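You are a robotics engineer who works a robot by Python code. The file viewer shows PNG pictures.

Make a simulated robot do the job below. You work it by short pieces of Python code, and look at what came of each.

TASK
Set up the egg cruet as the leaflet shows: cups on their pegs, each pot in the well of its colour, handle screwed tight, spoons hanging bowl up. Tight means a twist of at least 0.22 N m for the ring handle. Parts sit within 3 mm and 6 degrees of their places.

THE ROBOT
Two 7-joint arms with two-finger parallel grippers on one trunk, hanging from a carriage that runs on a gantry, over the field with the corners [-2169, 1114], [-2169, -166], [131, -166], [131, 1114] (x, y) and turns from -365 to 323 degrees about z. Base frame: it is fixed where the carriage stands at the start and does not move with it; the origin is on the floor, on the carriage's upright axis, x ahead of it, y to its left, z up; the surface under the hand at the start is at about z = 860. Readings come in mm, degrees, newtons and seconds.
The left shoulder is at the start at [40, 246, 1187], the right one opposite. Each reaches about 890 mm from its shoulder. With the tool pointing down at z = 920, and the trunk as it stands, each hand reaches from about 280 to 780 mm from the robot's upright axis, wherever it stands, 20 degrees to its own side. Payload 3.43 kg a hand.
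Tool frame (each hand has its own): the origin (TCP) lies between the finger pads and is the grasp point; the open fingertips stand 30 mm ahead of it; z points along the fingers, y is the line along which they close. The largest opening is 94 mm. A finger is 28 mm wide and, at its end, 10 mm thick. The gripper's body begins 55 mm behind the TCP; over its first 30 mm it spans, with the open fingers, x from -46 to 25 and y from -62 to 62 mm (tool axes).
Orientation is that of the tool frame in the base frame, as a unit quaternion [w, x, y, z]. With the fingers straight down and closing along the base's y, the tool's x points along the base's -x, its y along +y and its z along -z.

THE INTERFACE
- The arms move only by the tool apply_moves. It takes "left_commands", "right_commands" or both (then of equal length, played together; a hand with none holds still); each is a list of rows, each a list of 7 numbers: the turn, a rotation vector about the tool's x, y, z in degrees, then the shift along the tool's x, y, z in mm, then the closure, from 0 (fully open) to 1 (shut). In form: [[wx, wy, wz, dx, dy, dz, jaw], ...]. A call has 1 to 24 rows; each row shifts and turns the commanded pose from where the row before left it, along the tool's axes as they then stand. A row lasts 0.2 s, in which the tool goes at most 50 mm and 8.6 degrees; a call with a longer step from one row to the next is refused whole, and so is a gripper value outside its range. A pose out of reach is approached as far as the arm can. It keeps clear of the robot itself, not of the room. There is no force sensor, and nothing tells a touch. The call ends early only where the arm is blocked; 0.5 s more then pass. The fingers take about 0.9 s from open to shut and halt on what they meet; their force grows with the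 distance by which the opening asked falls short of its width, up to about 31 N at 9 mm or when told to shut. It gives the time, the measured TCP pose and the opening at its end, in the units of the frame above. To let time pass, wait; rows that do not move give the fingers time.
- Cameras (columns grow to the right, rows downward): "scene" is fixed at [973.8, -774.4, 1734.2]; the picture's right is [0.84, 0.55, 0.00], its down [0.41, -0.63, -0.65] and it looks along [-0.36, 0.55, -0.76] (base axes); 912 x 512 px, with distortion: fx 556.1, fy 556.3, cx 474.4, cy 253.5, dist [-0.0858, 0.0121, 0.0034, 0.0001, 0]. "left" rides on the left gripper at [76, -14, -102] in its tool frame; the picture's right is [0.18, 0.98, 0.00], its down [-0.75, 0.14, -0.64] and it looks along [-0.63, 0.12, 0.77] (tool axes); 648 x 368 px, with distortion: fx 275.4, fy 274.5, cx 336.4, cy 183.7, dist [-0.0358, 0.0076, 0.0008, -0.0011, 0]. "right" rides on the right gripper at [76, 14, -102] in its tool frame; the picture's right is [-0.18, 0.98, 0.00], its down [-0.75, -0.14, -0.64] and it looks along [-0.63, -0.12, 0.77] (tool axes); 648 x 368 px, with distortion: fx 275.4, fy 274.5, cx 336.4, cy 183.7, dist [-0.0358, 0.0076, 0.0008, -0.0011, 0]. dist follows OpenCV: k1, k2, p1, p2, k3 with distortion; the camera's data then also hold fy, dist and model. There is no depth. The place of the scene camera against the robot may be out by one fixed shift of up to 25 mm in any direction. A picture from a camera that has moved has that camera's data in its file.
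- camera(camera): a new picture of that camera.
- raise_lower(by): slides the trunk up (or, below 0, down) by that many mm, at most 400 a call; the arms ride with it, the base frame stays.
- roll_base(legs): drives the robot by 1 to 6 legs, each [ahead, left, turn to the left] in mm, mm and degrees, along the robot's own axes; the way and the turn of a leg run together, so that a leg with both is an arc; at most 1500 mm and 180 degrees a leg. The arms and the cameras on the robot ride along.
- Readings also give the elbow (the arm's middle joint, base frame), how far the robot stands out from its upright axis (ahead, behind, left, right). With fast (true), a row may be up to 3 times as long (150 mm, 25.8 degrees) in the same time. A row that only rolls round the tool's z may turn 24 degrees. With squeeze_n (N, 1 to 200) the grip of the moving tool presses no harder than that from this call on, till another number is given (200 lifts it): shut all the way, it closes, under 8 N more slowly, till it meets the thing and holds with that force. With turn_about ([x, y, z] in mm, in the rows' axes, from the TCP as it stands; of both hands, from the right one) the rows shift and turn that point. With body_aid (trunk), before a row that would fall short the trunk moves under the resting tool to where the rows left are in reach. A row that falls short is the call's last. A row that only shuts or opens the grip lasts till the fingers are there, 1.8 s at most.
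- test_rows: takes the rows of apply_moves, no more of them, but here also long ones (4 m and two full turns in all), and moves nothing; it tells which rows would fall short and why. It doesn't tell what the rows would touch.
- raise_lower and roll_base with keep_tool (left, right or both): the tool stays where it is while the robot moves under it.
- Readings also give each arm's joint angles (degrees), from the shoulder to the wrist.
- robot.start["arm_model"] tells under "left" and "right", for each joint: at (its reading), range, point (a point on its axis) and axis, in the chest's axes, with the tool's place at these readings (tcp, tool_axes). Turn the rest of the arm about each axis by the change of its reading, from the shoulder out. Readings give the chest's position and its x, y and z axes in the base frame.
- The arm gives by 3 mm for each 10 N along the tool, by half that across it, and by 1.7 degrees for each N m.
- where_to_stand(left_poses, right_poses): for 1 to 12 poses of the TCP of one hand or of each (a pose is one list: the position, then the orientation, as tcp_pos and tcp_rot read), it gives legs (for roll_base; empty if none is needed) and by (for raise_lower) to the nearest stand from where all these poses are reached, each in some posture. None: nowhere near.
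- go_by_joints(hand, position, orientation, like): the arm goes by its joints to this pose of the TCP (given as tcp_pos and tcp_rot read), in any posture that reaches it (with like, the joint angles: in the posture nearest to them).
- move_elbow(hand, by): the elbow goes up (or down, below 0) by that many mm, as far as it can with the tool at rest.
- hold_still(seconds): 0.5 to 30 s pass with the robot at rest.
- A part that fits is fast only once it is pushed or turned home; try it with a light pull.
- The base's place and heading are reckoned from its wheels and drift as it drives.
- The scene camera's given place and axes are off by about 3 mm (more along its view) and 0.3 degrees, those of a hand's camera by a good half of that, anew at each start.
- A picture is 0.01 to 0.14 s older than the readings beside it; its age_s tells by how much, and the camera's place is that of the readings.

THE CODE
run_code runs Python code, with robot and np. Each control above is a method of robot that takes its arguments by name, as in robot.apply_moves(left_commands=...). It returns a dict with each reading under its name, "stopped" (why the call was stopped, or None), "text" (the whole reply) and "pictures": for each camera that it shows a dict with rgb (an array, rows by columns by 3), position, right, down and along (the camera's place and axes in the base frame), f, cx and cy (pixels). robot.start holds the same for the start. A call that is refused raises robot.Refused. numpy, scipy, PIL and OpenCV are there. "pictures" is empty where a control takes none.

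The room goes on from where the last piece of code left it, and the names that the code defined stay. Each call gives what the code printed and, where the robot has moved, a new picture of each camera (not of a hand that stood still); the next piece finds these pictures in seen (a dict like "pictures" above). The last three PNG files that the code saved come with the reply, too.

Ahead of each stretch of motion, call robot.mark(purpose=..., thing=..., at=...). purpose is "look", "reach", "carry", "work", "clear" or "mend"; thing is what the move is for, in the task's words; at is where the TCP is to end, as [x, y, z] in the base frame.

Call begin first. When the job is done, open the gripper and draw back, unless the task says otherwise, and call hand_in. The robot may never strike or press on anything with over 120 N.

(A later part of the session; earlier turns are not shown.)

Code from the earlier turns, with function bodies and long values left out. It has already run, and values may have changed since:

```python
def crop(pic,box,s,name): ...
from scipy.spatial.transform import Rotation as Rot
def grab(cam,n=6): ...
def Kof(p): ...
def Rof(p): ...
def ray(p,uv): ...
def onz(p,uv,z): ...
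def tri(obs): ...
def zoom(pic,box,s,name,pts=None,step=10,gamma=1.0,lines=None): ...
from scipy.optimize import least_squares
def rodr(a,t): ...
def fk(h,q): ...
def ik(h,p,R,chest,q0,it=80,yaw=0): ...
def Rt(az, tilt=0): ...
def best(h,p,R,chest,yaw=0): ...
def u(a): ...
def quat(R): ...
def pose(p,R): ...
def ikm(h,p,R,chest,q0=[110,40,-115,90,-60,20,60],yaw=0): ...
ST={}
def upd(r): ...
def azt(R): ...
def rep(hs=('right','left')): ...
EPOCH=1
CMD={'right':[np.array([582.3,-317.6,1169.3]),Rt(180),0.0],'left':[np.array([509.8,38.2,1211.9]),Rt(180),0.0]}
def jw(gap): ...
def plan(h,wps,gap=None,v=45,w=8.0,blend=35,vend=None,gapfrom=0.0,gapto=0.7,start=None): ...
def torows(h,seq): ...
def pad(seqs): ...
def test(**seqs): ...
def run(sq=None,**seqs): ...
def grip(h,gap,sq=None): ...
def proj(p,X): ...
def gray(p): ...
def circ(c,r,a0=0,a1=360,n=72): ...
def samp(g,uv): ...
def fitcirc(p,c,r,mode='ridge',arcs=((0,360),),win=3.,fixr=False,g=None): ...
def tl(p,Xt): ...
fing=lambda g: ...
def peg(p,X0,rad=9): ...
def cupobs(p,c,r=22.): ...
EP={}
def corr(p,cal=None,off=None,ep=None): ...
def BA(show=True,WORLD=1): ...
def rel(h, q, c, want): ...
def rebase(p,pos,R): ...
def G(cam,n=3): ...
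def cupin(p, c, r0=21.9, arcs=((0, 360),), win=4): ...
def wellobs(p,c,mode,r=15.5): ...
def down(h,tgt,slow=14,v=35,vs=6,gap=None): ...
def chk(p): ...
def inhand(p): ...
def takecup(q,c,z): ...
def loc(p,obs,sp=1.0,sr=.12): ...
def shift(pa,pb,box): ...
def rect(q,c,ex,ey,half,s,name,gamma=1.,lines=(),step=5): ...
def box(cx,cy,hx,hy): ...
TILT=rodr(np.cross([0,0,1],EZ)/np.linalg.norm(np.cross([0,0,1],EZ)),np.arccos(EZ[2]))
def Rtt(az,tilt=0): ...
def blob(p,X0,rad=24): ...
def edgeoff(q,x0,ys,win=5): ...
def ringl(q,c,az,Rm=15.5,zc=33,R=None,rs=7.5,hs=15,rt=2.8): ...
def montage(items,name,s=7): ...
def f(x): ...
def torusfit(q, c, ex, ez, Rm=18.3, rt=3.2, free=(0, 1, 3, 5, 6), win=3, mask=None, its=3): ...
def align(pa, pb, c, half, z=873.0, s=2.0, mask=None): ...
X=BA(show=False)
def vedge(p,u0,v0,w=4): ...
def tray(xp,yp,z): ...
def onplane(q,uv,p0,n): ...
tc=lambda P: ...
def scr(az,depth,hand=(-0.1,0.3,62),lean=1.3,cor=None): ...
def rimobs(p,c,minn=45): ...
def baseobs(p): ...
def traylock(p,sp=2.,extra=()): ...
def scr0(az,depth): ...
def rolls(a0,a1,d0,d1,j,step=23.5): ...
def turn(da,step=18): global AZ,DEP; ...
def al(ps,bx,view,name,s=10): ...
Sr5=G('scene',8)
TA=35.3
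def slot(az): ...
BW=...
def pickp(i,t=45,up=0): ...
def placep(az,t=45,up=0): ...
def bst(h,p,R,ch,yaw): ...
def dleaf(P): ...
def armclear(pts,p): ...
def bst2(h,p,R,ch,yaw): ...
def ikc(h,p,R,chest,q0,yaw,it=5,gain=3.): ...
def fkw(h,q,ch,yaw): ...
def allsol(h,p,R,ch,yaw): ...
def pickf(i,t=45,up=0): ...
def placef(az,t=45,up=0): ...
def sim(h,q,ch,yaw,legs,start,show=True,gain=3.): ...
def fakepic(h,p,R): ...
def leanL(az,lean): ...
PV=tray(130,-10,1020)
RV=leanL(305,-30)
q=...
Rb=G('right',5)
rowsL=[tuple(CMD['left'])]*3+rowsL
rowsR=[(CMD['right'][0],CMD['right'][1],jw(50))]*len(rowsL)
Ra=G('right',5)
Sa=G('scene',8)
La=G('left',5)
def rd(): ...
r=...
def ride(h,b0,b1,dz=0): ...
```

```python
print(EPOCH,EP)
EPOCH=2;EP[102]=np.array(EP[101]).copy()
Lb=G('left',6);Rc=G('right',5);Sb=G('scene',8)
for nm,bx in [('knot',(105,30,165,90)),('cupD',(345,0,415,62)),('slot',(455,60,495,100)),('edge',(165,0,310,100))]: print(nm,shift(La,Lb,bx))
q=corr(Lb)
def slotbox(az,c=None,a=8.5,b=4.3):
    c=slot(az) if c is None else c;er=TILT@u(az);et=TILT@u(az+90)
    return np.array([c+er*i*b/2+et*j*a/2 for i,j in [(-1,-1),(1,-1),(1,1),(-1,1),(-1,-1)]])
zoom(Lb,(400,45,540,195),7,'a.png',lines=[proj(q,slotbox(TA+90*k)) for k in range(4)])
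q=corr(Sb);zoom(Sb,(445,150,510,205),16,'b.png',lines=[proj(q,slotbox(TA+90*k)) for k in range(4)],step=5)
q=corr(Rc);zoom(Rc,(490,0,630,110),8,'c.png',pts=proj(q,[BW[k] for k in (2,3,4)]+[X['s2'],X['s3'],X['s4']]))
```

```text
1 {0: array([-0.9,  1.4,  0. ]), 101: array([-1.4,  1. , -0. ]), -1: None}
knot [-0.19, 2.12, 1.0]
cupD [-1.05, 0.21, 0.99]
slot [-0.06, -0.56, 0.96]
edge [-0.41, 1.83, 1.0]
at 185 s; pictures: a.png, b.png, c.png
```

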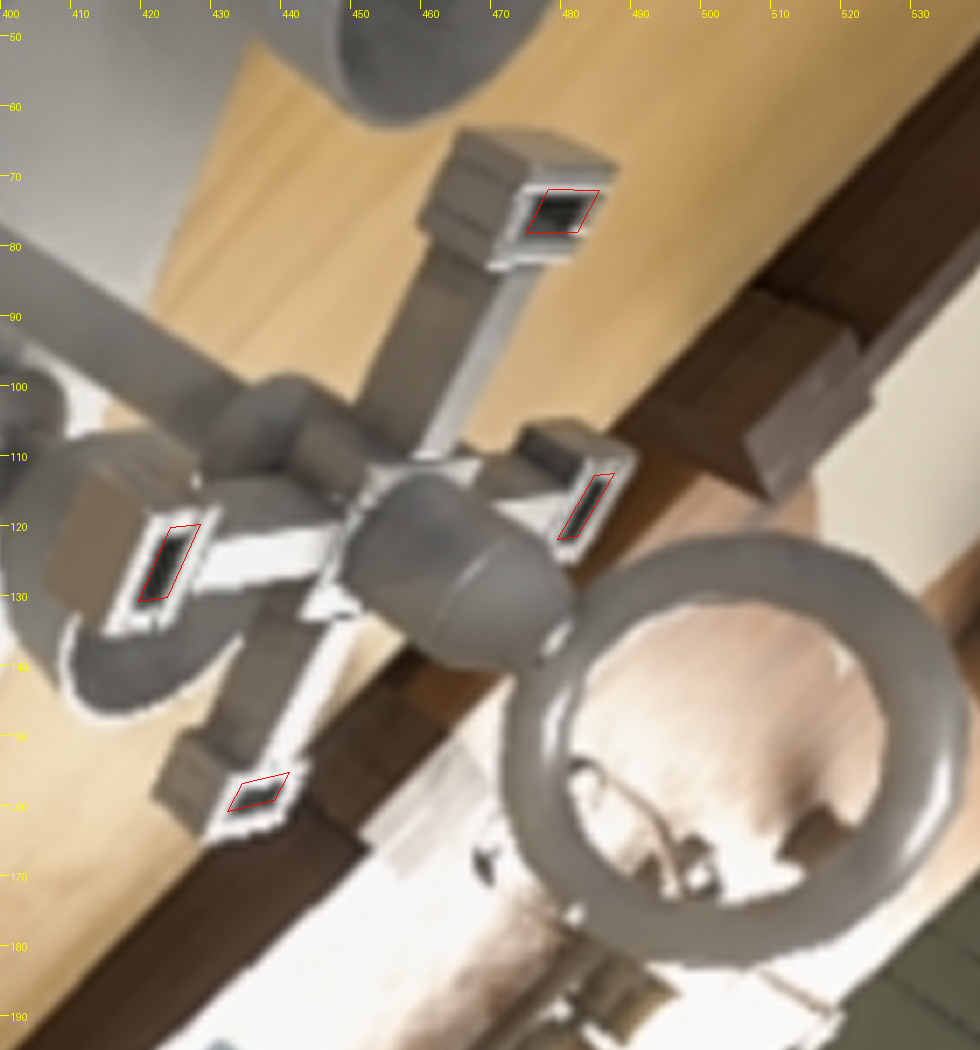

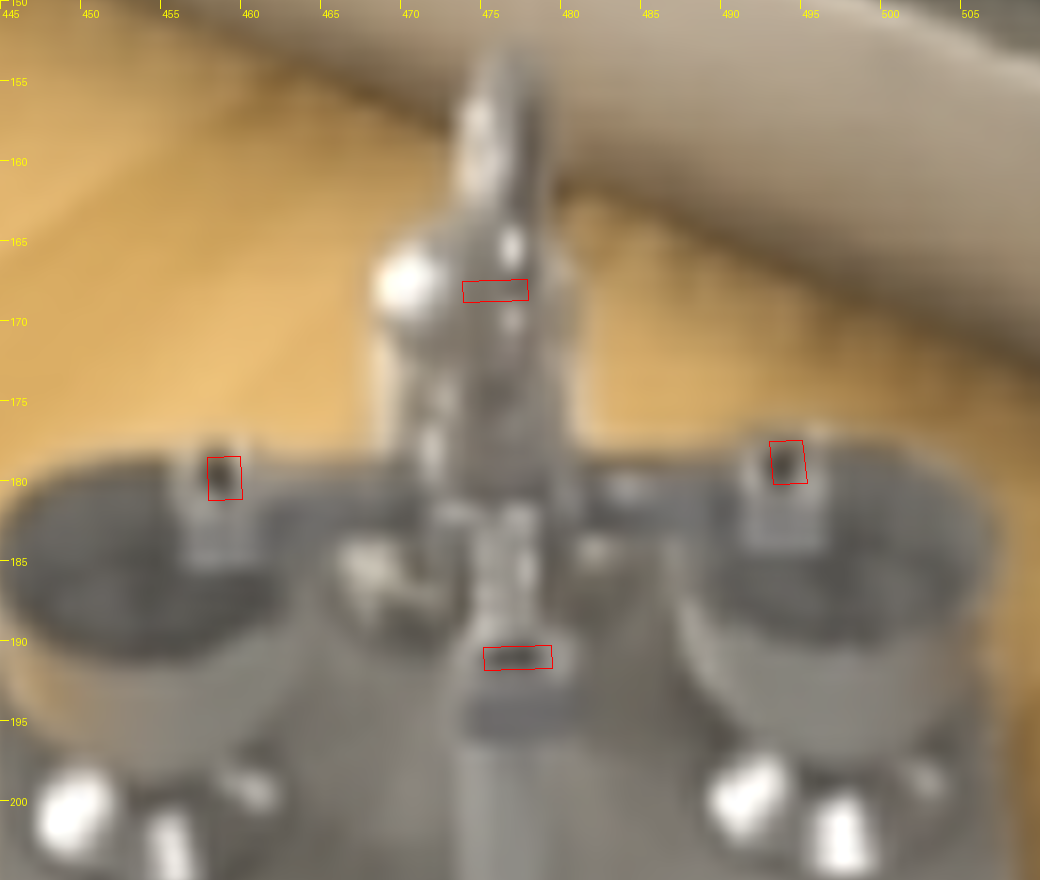

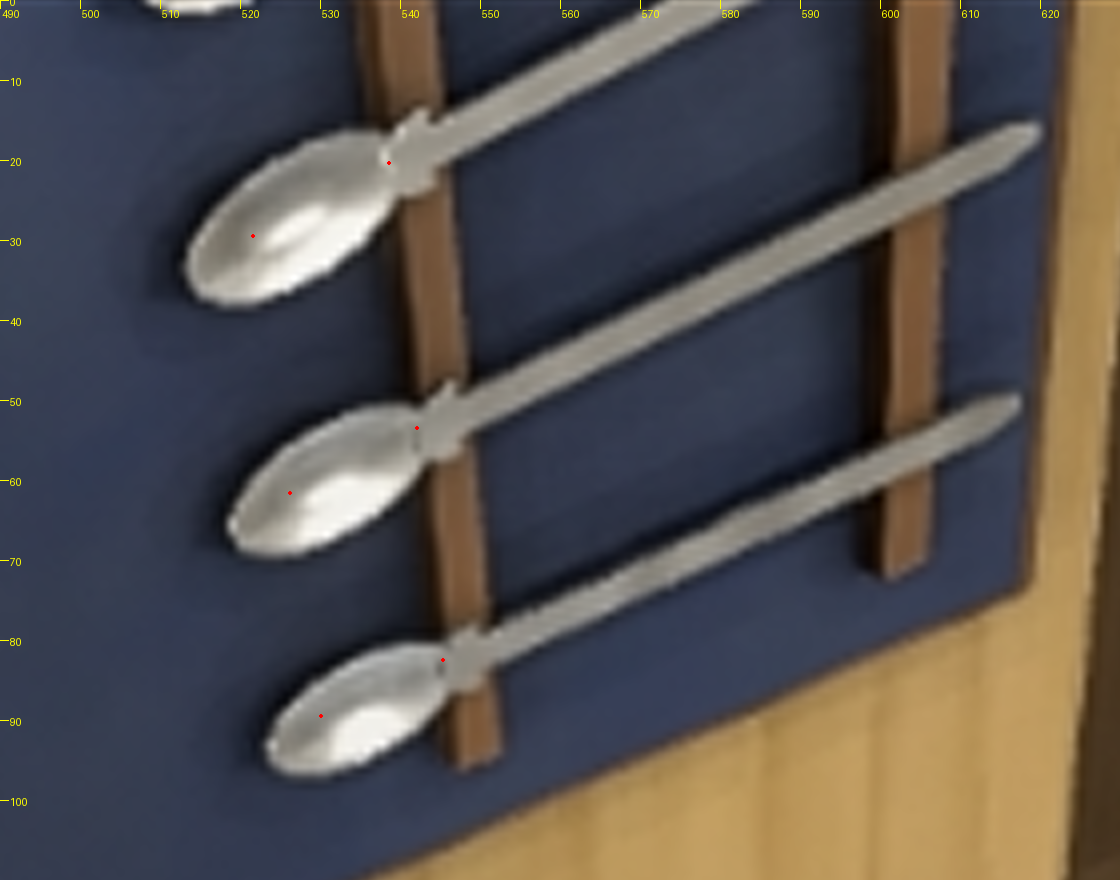

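```python
CH=np.array([49.4,-160.2,1369.]);YAW=-8.3
p,R=pickf(4,up=50)
wps=[(p+[-10,25,70],Rt(8,36)),(p,R)]
sim('right',np.array(ST['r']['right_joint angles']),CH,YAW,[('p4',wps)],CMD['right'],gain=2)
rows=plan('right',wps,gap=38)
r=test(right=rows)
if 'every row' in r['text']:
    robot.mark(purpose='reach',thing='spoon',at=[float(v) for v in pickf(4)[0]])
    run(right=rows)
    P4a=G('right',5);q=corr(P4a)
    zoom(P4a,(250,0,420,190),6,'a.png',pts=proj(q,[BW[4],X['s4']]))
```

```text
p4: n12 margin 11 err 0.0 leaf 152 q [92, 31, -136, 91, -13, -33, -48] el [ 329. -609. 1355.] wr [ 508. -444. 1089.]
TEST 12 rows: every row is in reach
right cmd [ 642.7 -443.8  954.8] err [ 0.7  0.5 -1.5] [-0.15, 0.33, 0.06] gap 37.9 q [84, 37, -124, 90, -16, -34, -58] el [ 308. -625. 1325.] ch [48.9, -159.5, 1371.2] t 188.8
at 189 s; pictures: scene, right, a.png
```

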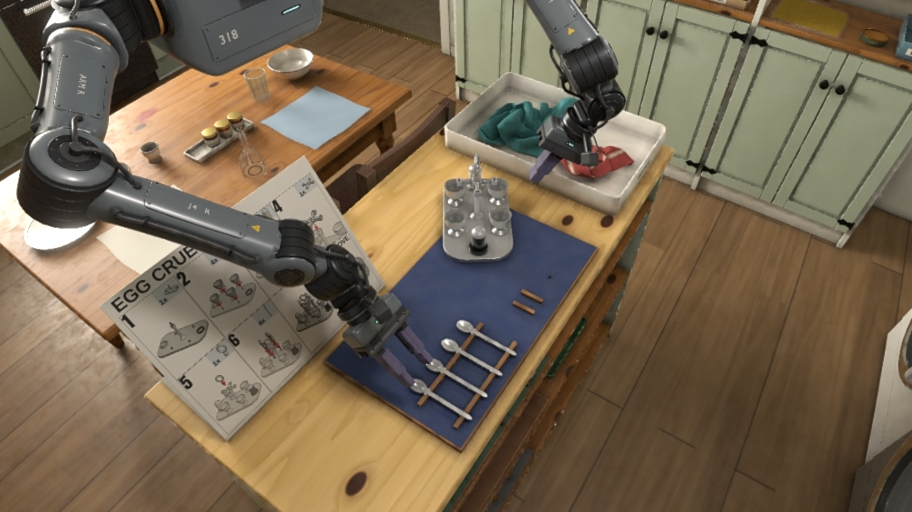

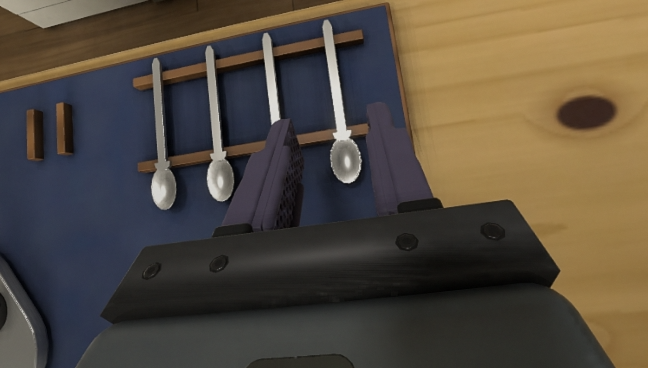

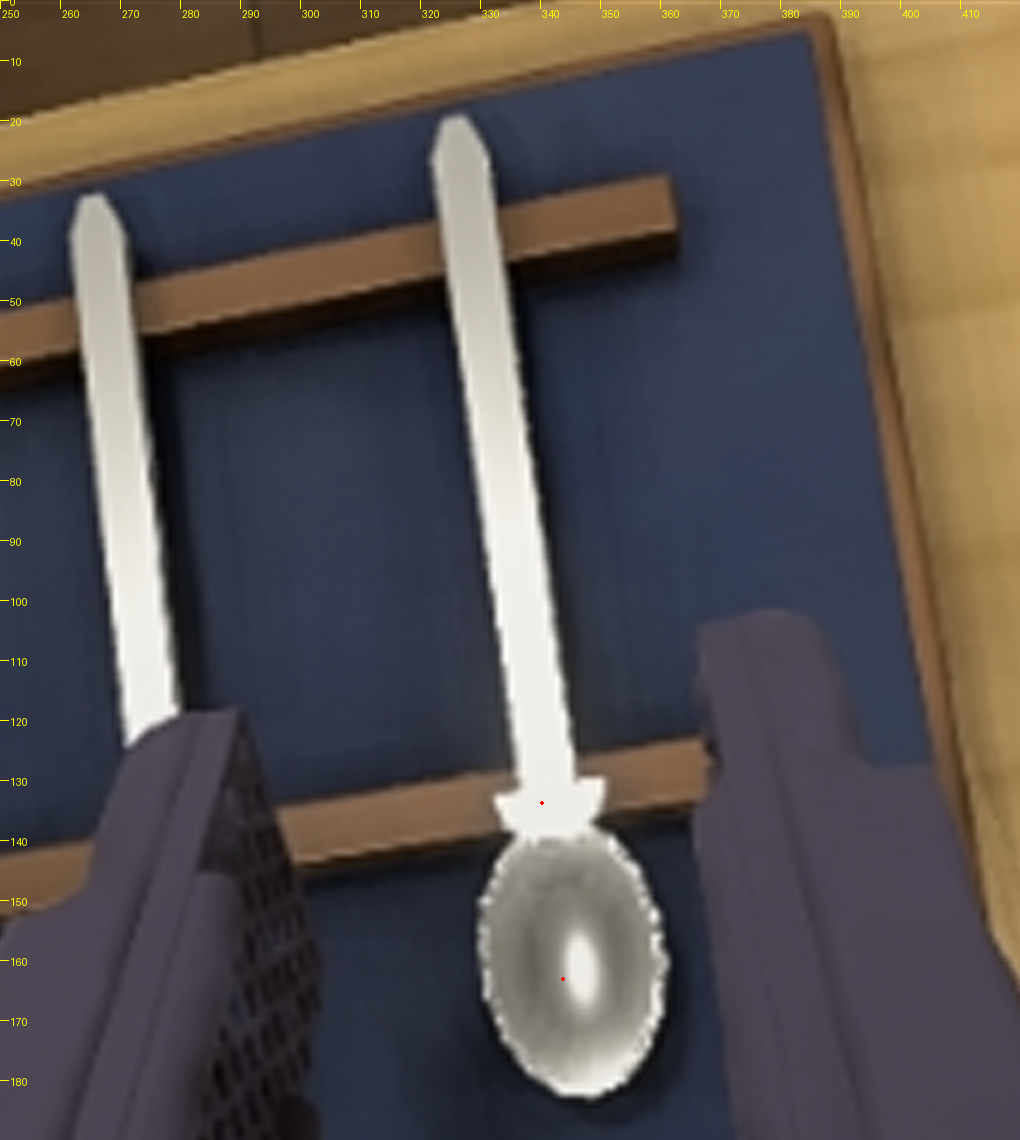

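```python
q=corr(P4a)
rect(q,[700,-444,885.],[1,0,0],[0,1,0],(70,20),11,'a.png',step=10)
# landmarks for this stand
zoom(P4a,(120,40,250,220),6,'b.png',pts=proj(q,[X['s1'],X['s2'],X['rail'],BW[1],BW[2]]))
zoom(P4a,(10,85,90,175),8,'c.png',pts=proj(q,[X[k] for k in ('nE','nW','sE','sW')]))
print(proj(q,[X['k3']]))
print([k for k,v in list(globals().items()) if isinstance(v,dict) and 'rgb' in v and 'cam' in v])
```

```text
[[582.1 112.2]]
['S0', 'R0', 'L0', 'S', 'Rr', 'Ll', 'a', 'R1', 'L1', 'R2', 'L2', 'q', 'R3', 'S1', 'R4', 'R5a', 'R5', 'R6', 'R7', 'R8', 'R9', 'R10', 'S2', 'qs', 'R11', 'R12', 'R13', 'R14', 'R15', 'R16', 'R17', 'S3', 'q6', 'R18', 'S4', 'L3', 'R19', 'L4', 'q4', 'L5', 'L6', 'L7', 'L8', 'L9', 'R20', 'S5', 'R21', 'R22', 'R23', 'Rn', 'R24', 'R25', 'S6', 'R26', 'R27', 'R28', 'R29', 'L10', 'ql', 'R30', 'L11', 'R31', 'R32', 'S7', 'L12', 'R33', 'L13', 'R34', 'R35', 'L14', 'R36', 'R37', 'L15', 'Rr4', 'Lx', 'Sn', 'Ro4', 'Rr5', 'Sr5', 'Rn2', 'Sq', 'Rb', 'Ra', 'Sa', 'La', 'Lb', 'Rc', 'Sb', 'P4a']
at 189 s; pictures: a.png, b.png, c.png
```

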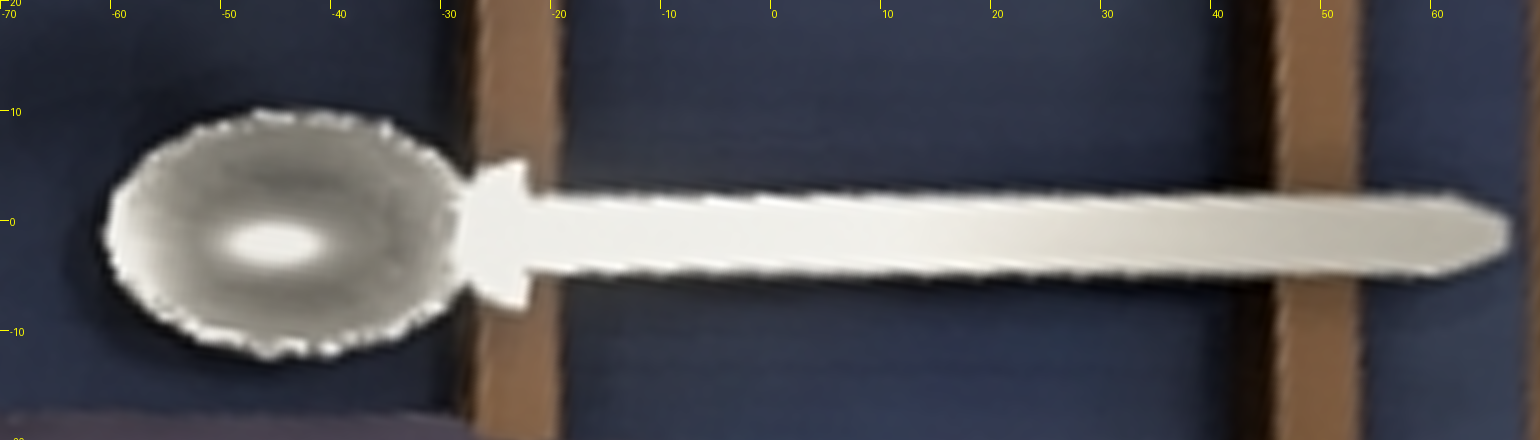

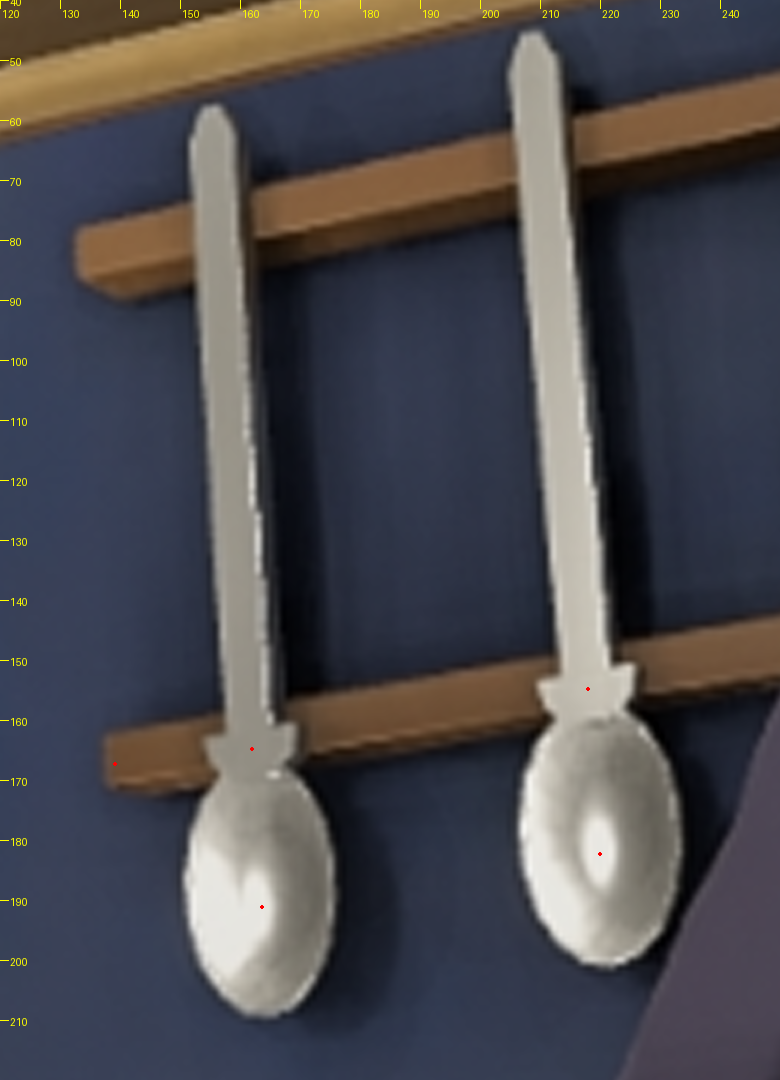

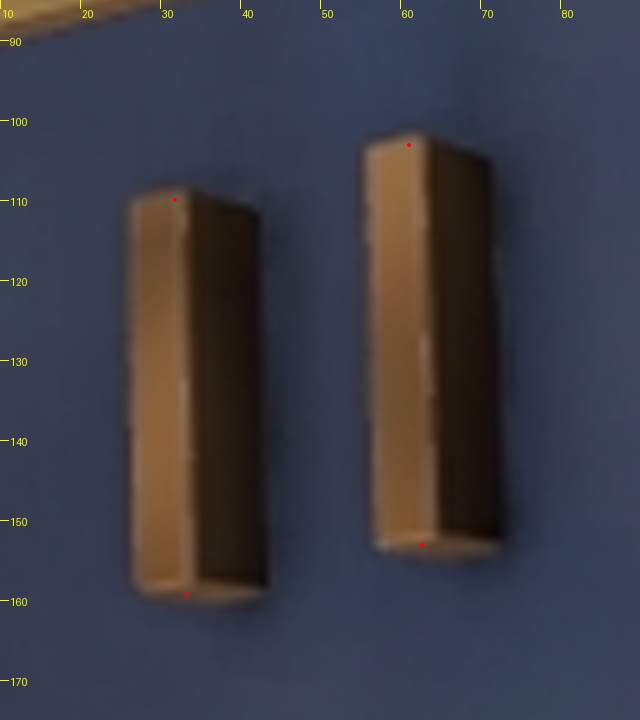

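```python
ql=corr(La);t,R=Ra['tcp']
# which finger is nearer to the left camera
for sgn in (1,-1): print(sgn,np.linalg.norm(t+R@[0,sgn*30,20]-ql['position']))
sg=1 if np.linalg.norm(t+R@[0,30,20]-ql['position'])<np.linalg.norm(t+R@[0,-30,20]-ql['position']) else -1
L=lambda y:[t+R@np.array([x,y,z]) for x,z in [(-14,-20),(-14,30),(14,30),(14,-20)]]
zoom(La,(460,85,648,270),6,'a.png',lines=[proj(ql,L(y)) for y in (25,35,-25)],gamma=.7)
S4a=G('scene',8);qs=corr(S4a);t,R=P4a['tcp']
zoom(S4a,(365,315,455,405),11,'b.png',lines=[proj(qs,L(y)) for y in (29,-19)],gamma=.8)
zoom(P4a,(215,100,320,240),7,'c.png',lines=[proj(corr(P4a),[t+R@np.array([x,-19+.4,z]) for x,z in [(-14.7,-20),(-14.7,30),(13.3,30),(13.3,-20)]])],gamma=.6)
```

```text
1 192.68707577019833
-1 244.59265816304574
at 189 s; pictures: a.png, b.png, c.png
```

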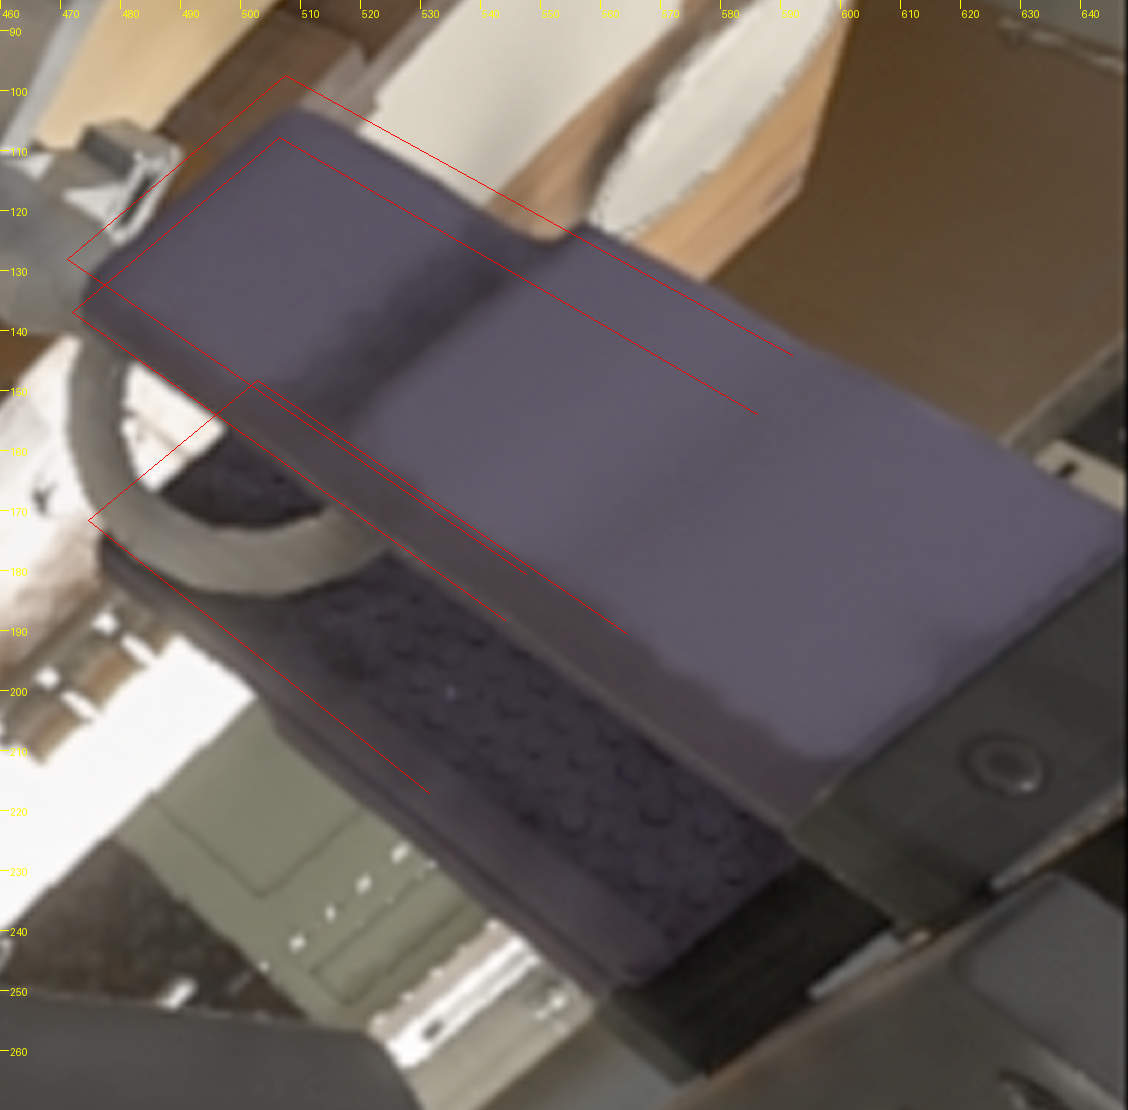

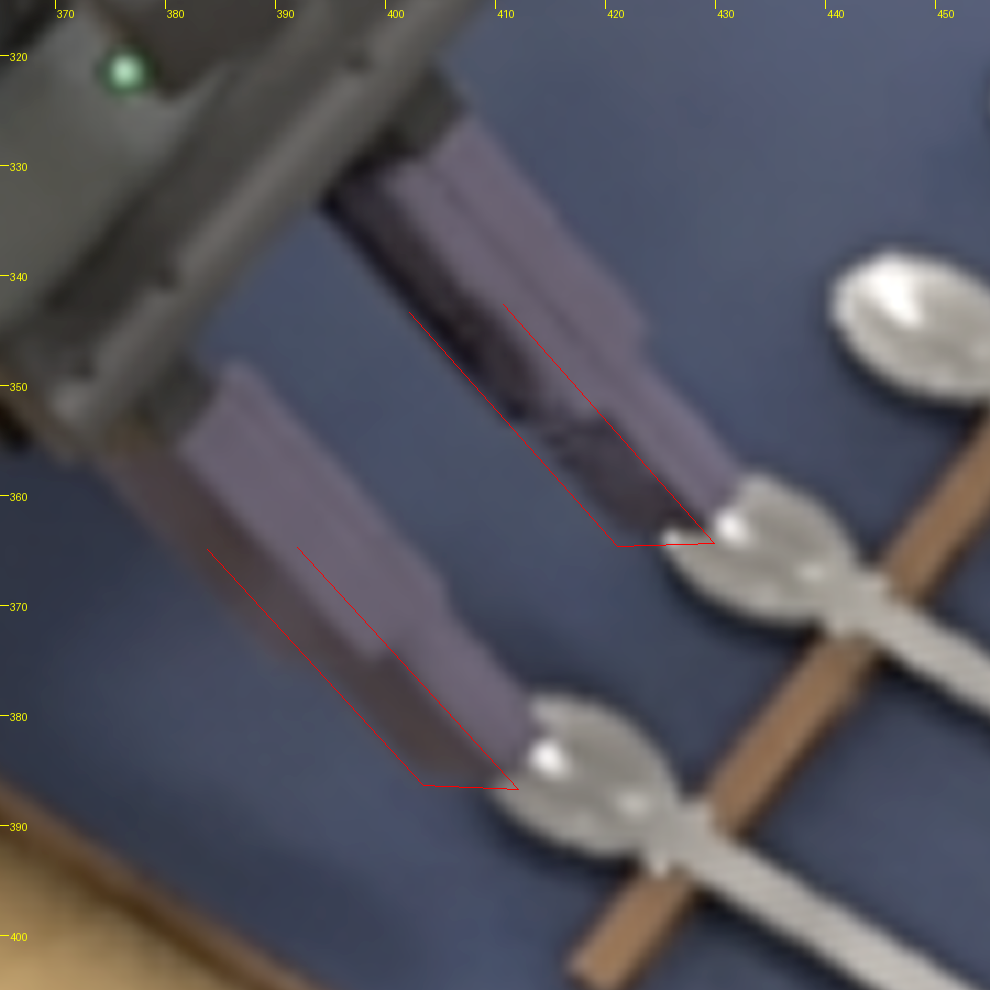

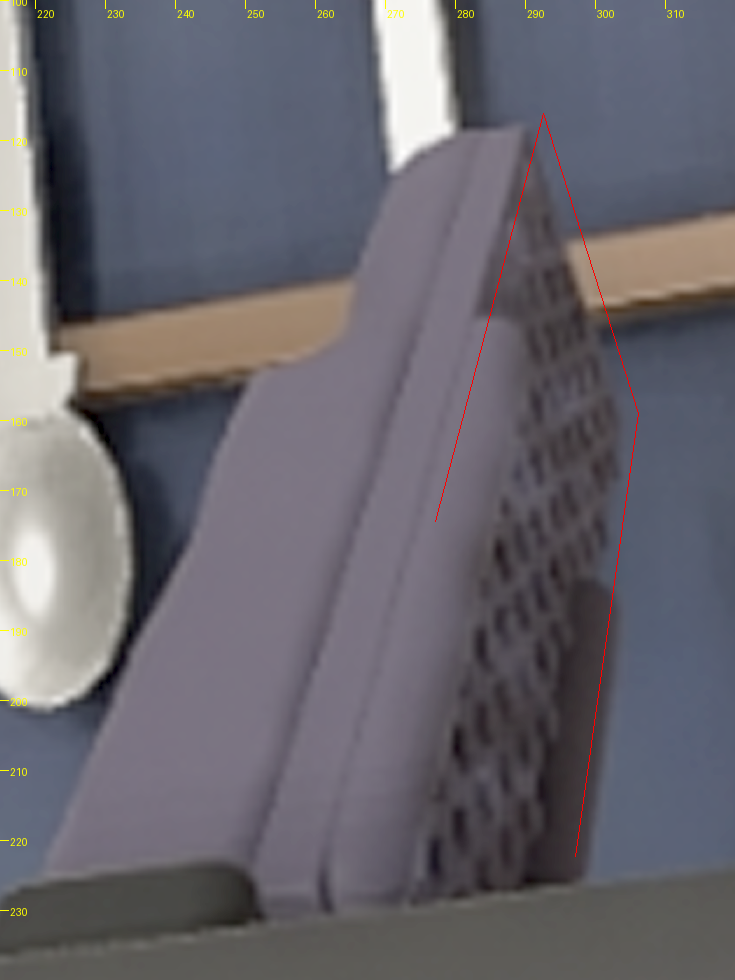

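```python
zoom(P4a,(545,85,630,140),10,'a.png',pts=proj(corr(P4a),[X['k3']]))
q=corr(P4a)
for top,bot in [((63,101.5),(71.7,104.7)),((64.3,152),(73.2,152.4)),((33.5,108.3),(42.6,111)),((33.8,157.5),(43.4,158.3))]:
    a=onz(q,top,882);f=lambda h:(proj(q,a-[0,0,h[0]])[0]-bot)
    print(np.round(a,1),least_squares(f,[8.]).x)
```

```text
[[ 749.2 -203.2  882. ]] [7.4]
[[ 702.8 -203.2  882. ]] [7.2]
[[ 749.1 -171.1  882. ]] [7.1]
[[ 703.2 -170.6  882. ]] [7.3]
at 189 s; pictures: a.png
```

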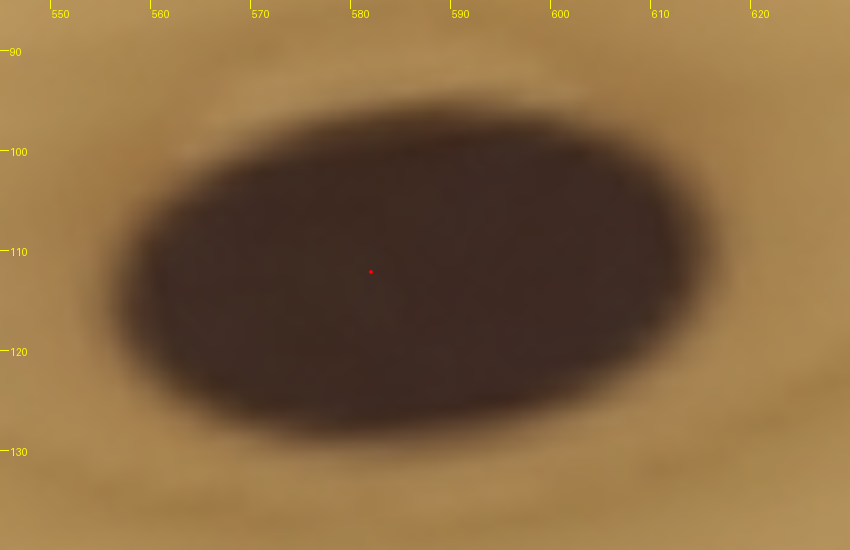

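```python
ob=[(X['k3'],blob(P4a,X['k3'],rad=45)),(X['nE'],(29.8,109.0)),(X['nW'],(30.2,158.2)),(X['sE'],(59.4,102.3)),(X['sW'],(60.4,152.6))]
q=loc(P4a,ob,sp=2.,sr=.25)
print(ob[0][1],'tcp',q['tcp'][0],CMD['right'][0])
def spoonfit(q,y0,z=884.,name=None,xs=(686,758)):
    s=8;im=rect(q,[700,y0,z+1],[1,0,0],[0,1,0],(72,16),s,name,step=10).astype(float)
    g=im[...,1]*1.0-0.0*im[...,2];g=np.minimum(im[...,1],im[...,2])
    xx=np.arange(g.shape[1])/s-72+700;yy=y0+16-np.arange(g.shape[0])/s
    m=g>105
    out=[]
    for x in np.arange(xs[0],xs[1],4.):
        k=m[:,np.argmin(abs(xx-x))]
        if 5<k.sum()/s<10: out.append((x,yy[k].mean(),k.sum()/s))
    out=np.array(out);c=np.polyfit(out[:,0]-656,out[:,1],1)
    kb=m&(xx[None]<668)&(abs(yy[:,None]-c[1])<13);w=kb.sum(0)/s
    xt=xx[np.argmax(w>3)];xe=xx[len(xx)-1-np.argmax((m&(abs(yy[:,None]-np.polyval(c,110))<4)).sum(0)[::-1]>s)]
    yb=(kb*yy[:,None]).sum()/kb.sum()
    return dict(y=round(c[1],2),yaw=round(np.degrees(c[0]),2),stem=round(out[:,2].mean(),1),x0=round(xt,1),x1=round(xe,1),w=w.max(),yb=round(yb,2))
for i in (1,2,3,4):
    try: print(i,spoonfit(q,BW[i][1]))
    except Exception as e: print(i,e)
```

```text
loc off [0.01, -0.3, 0.15, 0.28, 0.54, -2.84] res [-0.1, 0.0, -0.2, -0.1, 0.5, 0.5, -0.2, -0.2, 0.1, -0.1]
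(np.float64(586.2018742039724), np.float64(112.41825802434953)) tcp [ 643.  -443.3  952. ] [ 642.7 -443.8  954.8]
1 {'y': np.float64(-301.46), 'yaw': np.float64(0.65), 'stem': np.float64(6.9), 'x0': np.float64(640.1), 'x1': np.float64(766.1), 'w': np.float64(18.25), 'yb': np.float64(-299.64)}
2 {'y': np.float64(-349.3), 'yaw': np.float64(0.48), 'stem': np.float64(7.0), 'x0': np.float64(640.1), 'x1': np.float64(766.1), 'w': np.float64(17.5), 'yb': np.float64(-347.15)}
code105:16: RuntimeWarning: invalid value encountered in scalar divide
  yb=(kb*yy[:,None]).sum()/kb.sum()
3 {'y': np.float64(-396.81), 'yaw': np.float64(0.08), 'stem': np.float64(7.2), 'x0': np.float64(628.0), 'x1': np.float64(766.1), 'w': np.float64(0.0), 'yb': np.float64(nan)}
4 {'y': np.float64(-444.86), 'yaw': np.float64(0.16), 'stem': np.float64(7.2), 'x0': np.float64(640.2), 'x1': np.float64(766.1), 'w': np.float64(20.0), 'yb': np.float64(-445.01)}
at 189 s; pictures: none, as the robot has not moved
```

```python
BW={1:np.array([656,-301.3,883.5]),2:np.array([656,-349.2,883.5]),3:np.array([656,-396.9,883.5]),4:np.array([656,-444.9,883.5])}
HF=np.array([-8.3,0.4,23.6])
OFFP=np.array([0.3,0.5,-2.3])
p,R=pickf(4);tgt=p-OFFP;print(tgt)
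robot.mark(purpose='reach',thing='spoon',at=[float(v) for v in tgt])
run(right=down('right',tgt,gap=32))
P4b=G('right',5)
ob=[(X['k3'],None)]
q=corr(P4b,off=np.r_[0,0,0,OFFP])
E=[BW[4]+[16*np.cos(a),11*np.sin(a),0] for a in np.linspace(0,2*np.pi,40)]
zoom(P4b,(260,60,410,210),7,'a.png',lines=[proj(q,E)],gamma=.75)
S4b=G('scene',8);zoom(S4b,(380,345,450,410),14,'b.png',gamma=.8,step=5)
```

```text
[ 644.9 -445.   908.4]
right cmd [ 644.9 -445.   908.4] err [ 0.3  0.7 -3. ] [-0.15, 0.33, 0.06] gap 31.9 q [79, 33, -125, 83, -10, -33, -60] el [ 316. -611. 1292.] ch [48.8, -159.6, 1371.2] t 190.8
at 191 s; pictures: scene, right, a.png, b.png
```

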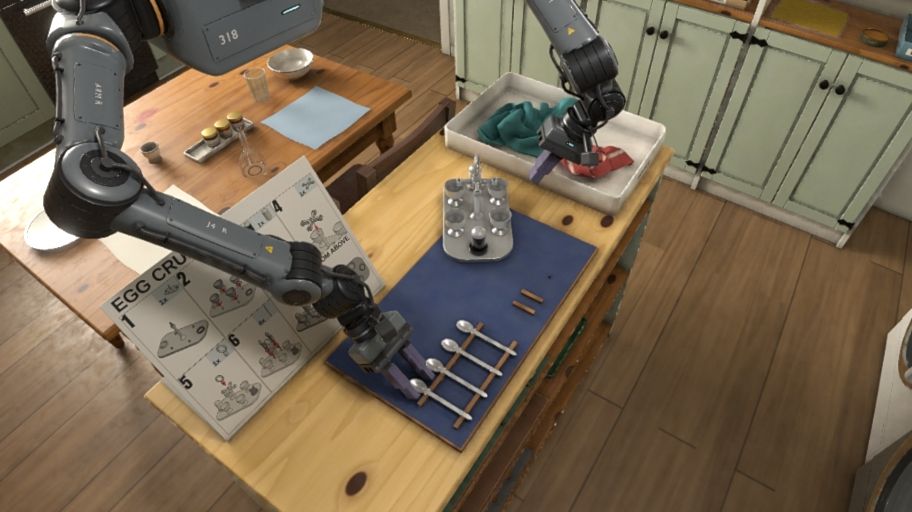

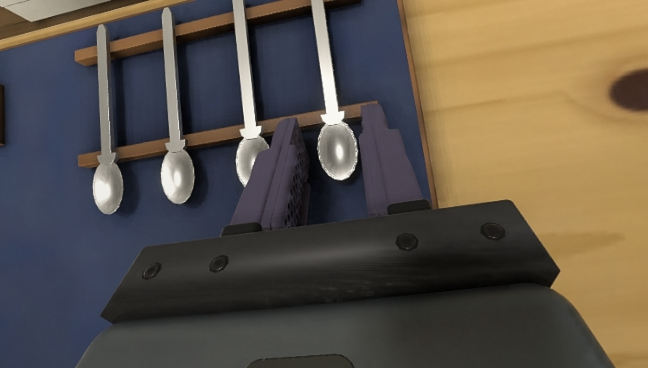

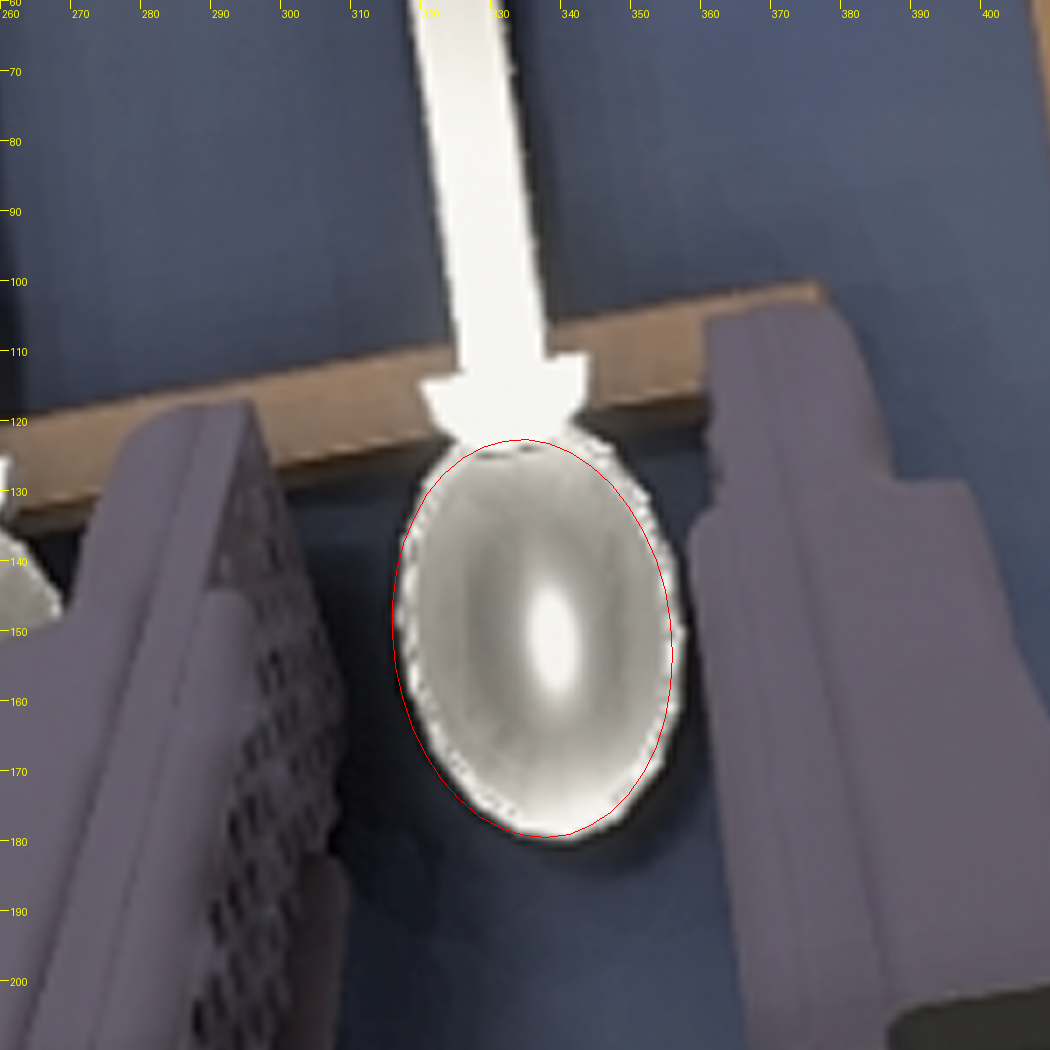

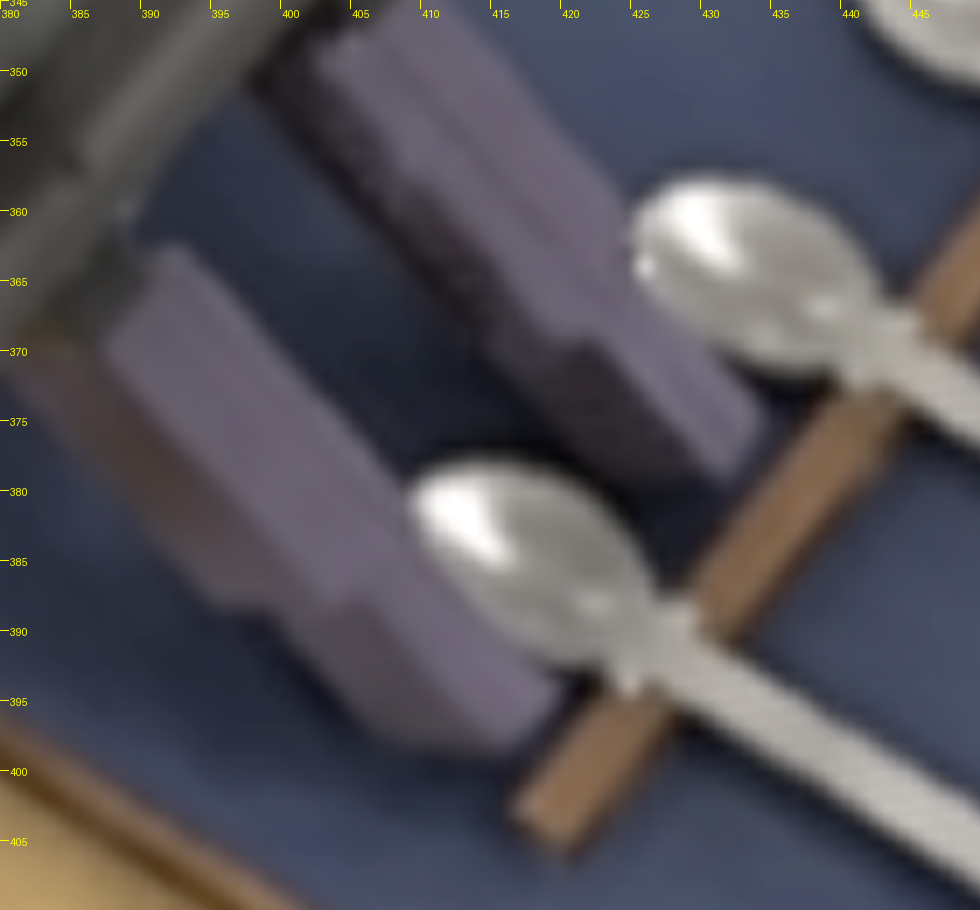

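```python
grip('right',0,sq=7)
P4c=G('right',5)
q=corr(P4c,off=np.r_[0,0,0,OFFP])
zoom(P4c,(260,0,410,210),5,'a.png',lines=[proj(q,E)],gamma=.75)
```

```text
right cmd [ 644.9 -445.   908.4] err [ 0.4  0.7 -3.1] [-0.15, 0.33, 0.06] gap 21.1 q [79, 33, -125, 83, -10, -33, -60] el [ 316. -611. 1292.] ch [48.9, -159.6, 1371.2] t 192.0
at 192 s; pictures: scene, right, a.png
```

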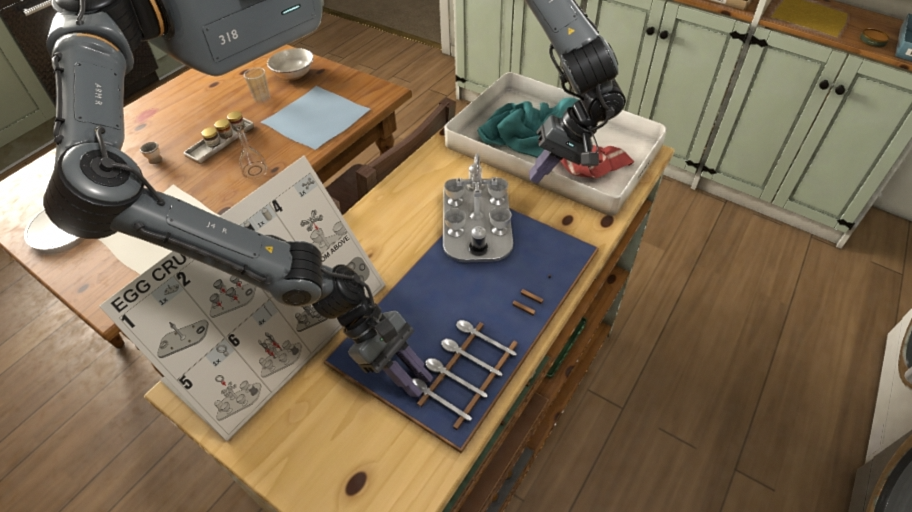

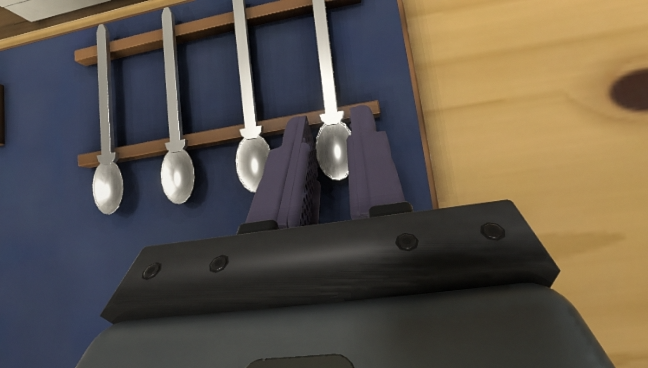

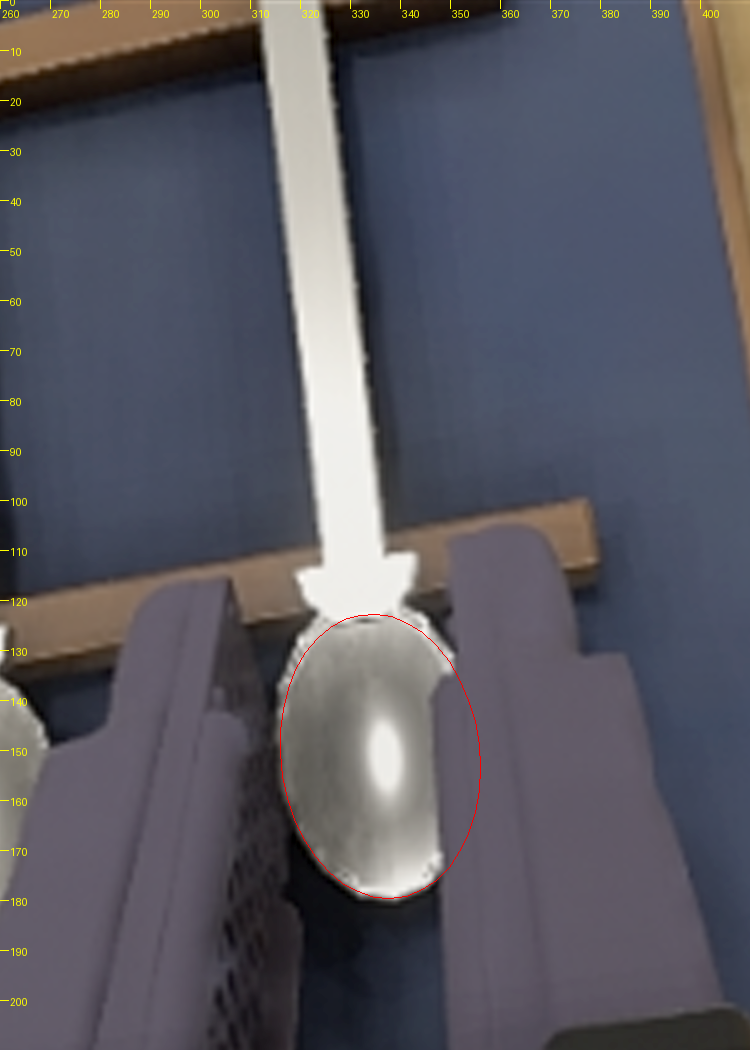

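```python
robot.mark(purpose='carry',thing='spoon',at=[float(v) for v in placef(TA+270)[0]])
run(sq=10,right=plan('right',[CMD['right'][0]+[0,0,50]],v=25))
P4d=G('right',5);S4d=G('scene',8)
print('in hand',shift(P4c,P4d,(318,108,345,135)))
def spoonline(t,R,hf=None,pitch=0,t0=45):
    hf=HF if hf is None else hf;a=np.radians(90-t0-pitch);d=np.array([np.sin(a),0,np.cos(a)])
    return np.array([t+R@(hf+d*s) for s in (-16,0,21.7,110)])
qs=corr(S4d);t,R=P4d['tcp']
zoom(S4d,(385,340,490,425),11,'a.png',gamma=.8,step=5,pts=proj(qs,spoonline(t+OFFP,R)))
```

```text
right cmd [ 644.9 -445.   958.4] err [ 0.2  1.9 -2.3] [-0.15, 0.33, 0.06] gap 20.8 q [84, 37, -122, 90, -17, -34, -58] el [ 309. -629. 1323.] ch [48.8, -159.6, 1371.2] t 193.3
in hand [0.0, 0.01, 0.99]
at 193 s; pictures: scene, right, a.png
```

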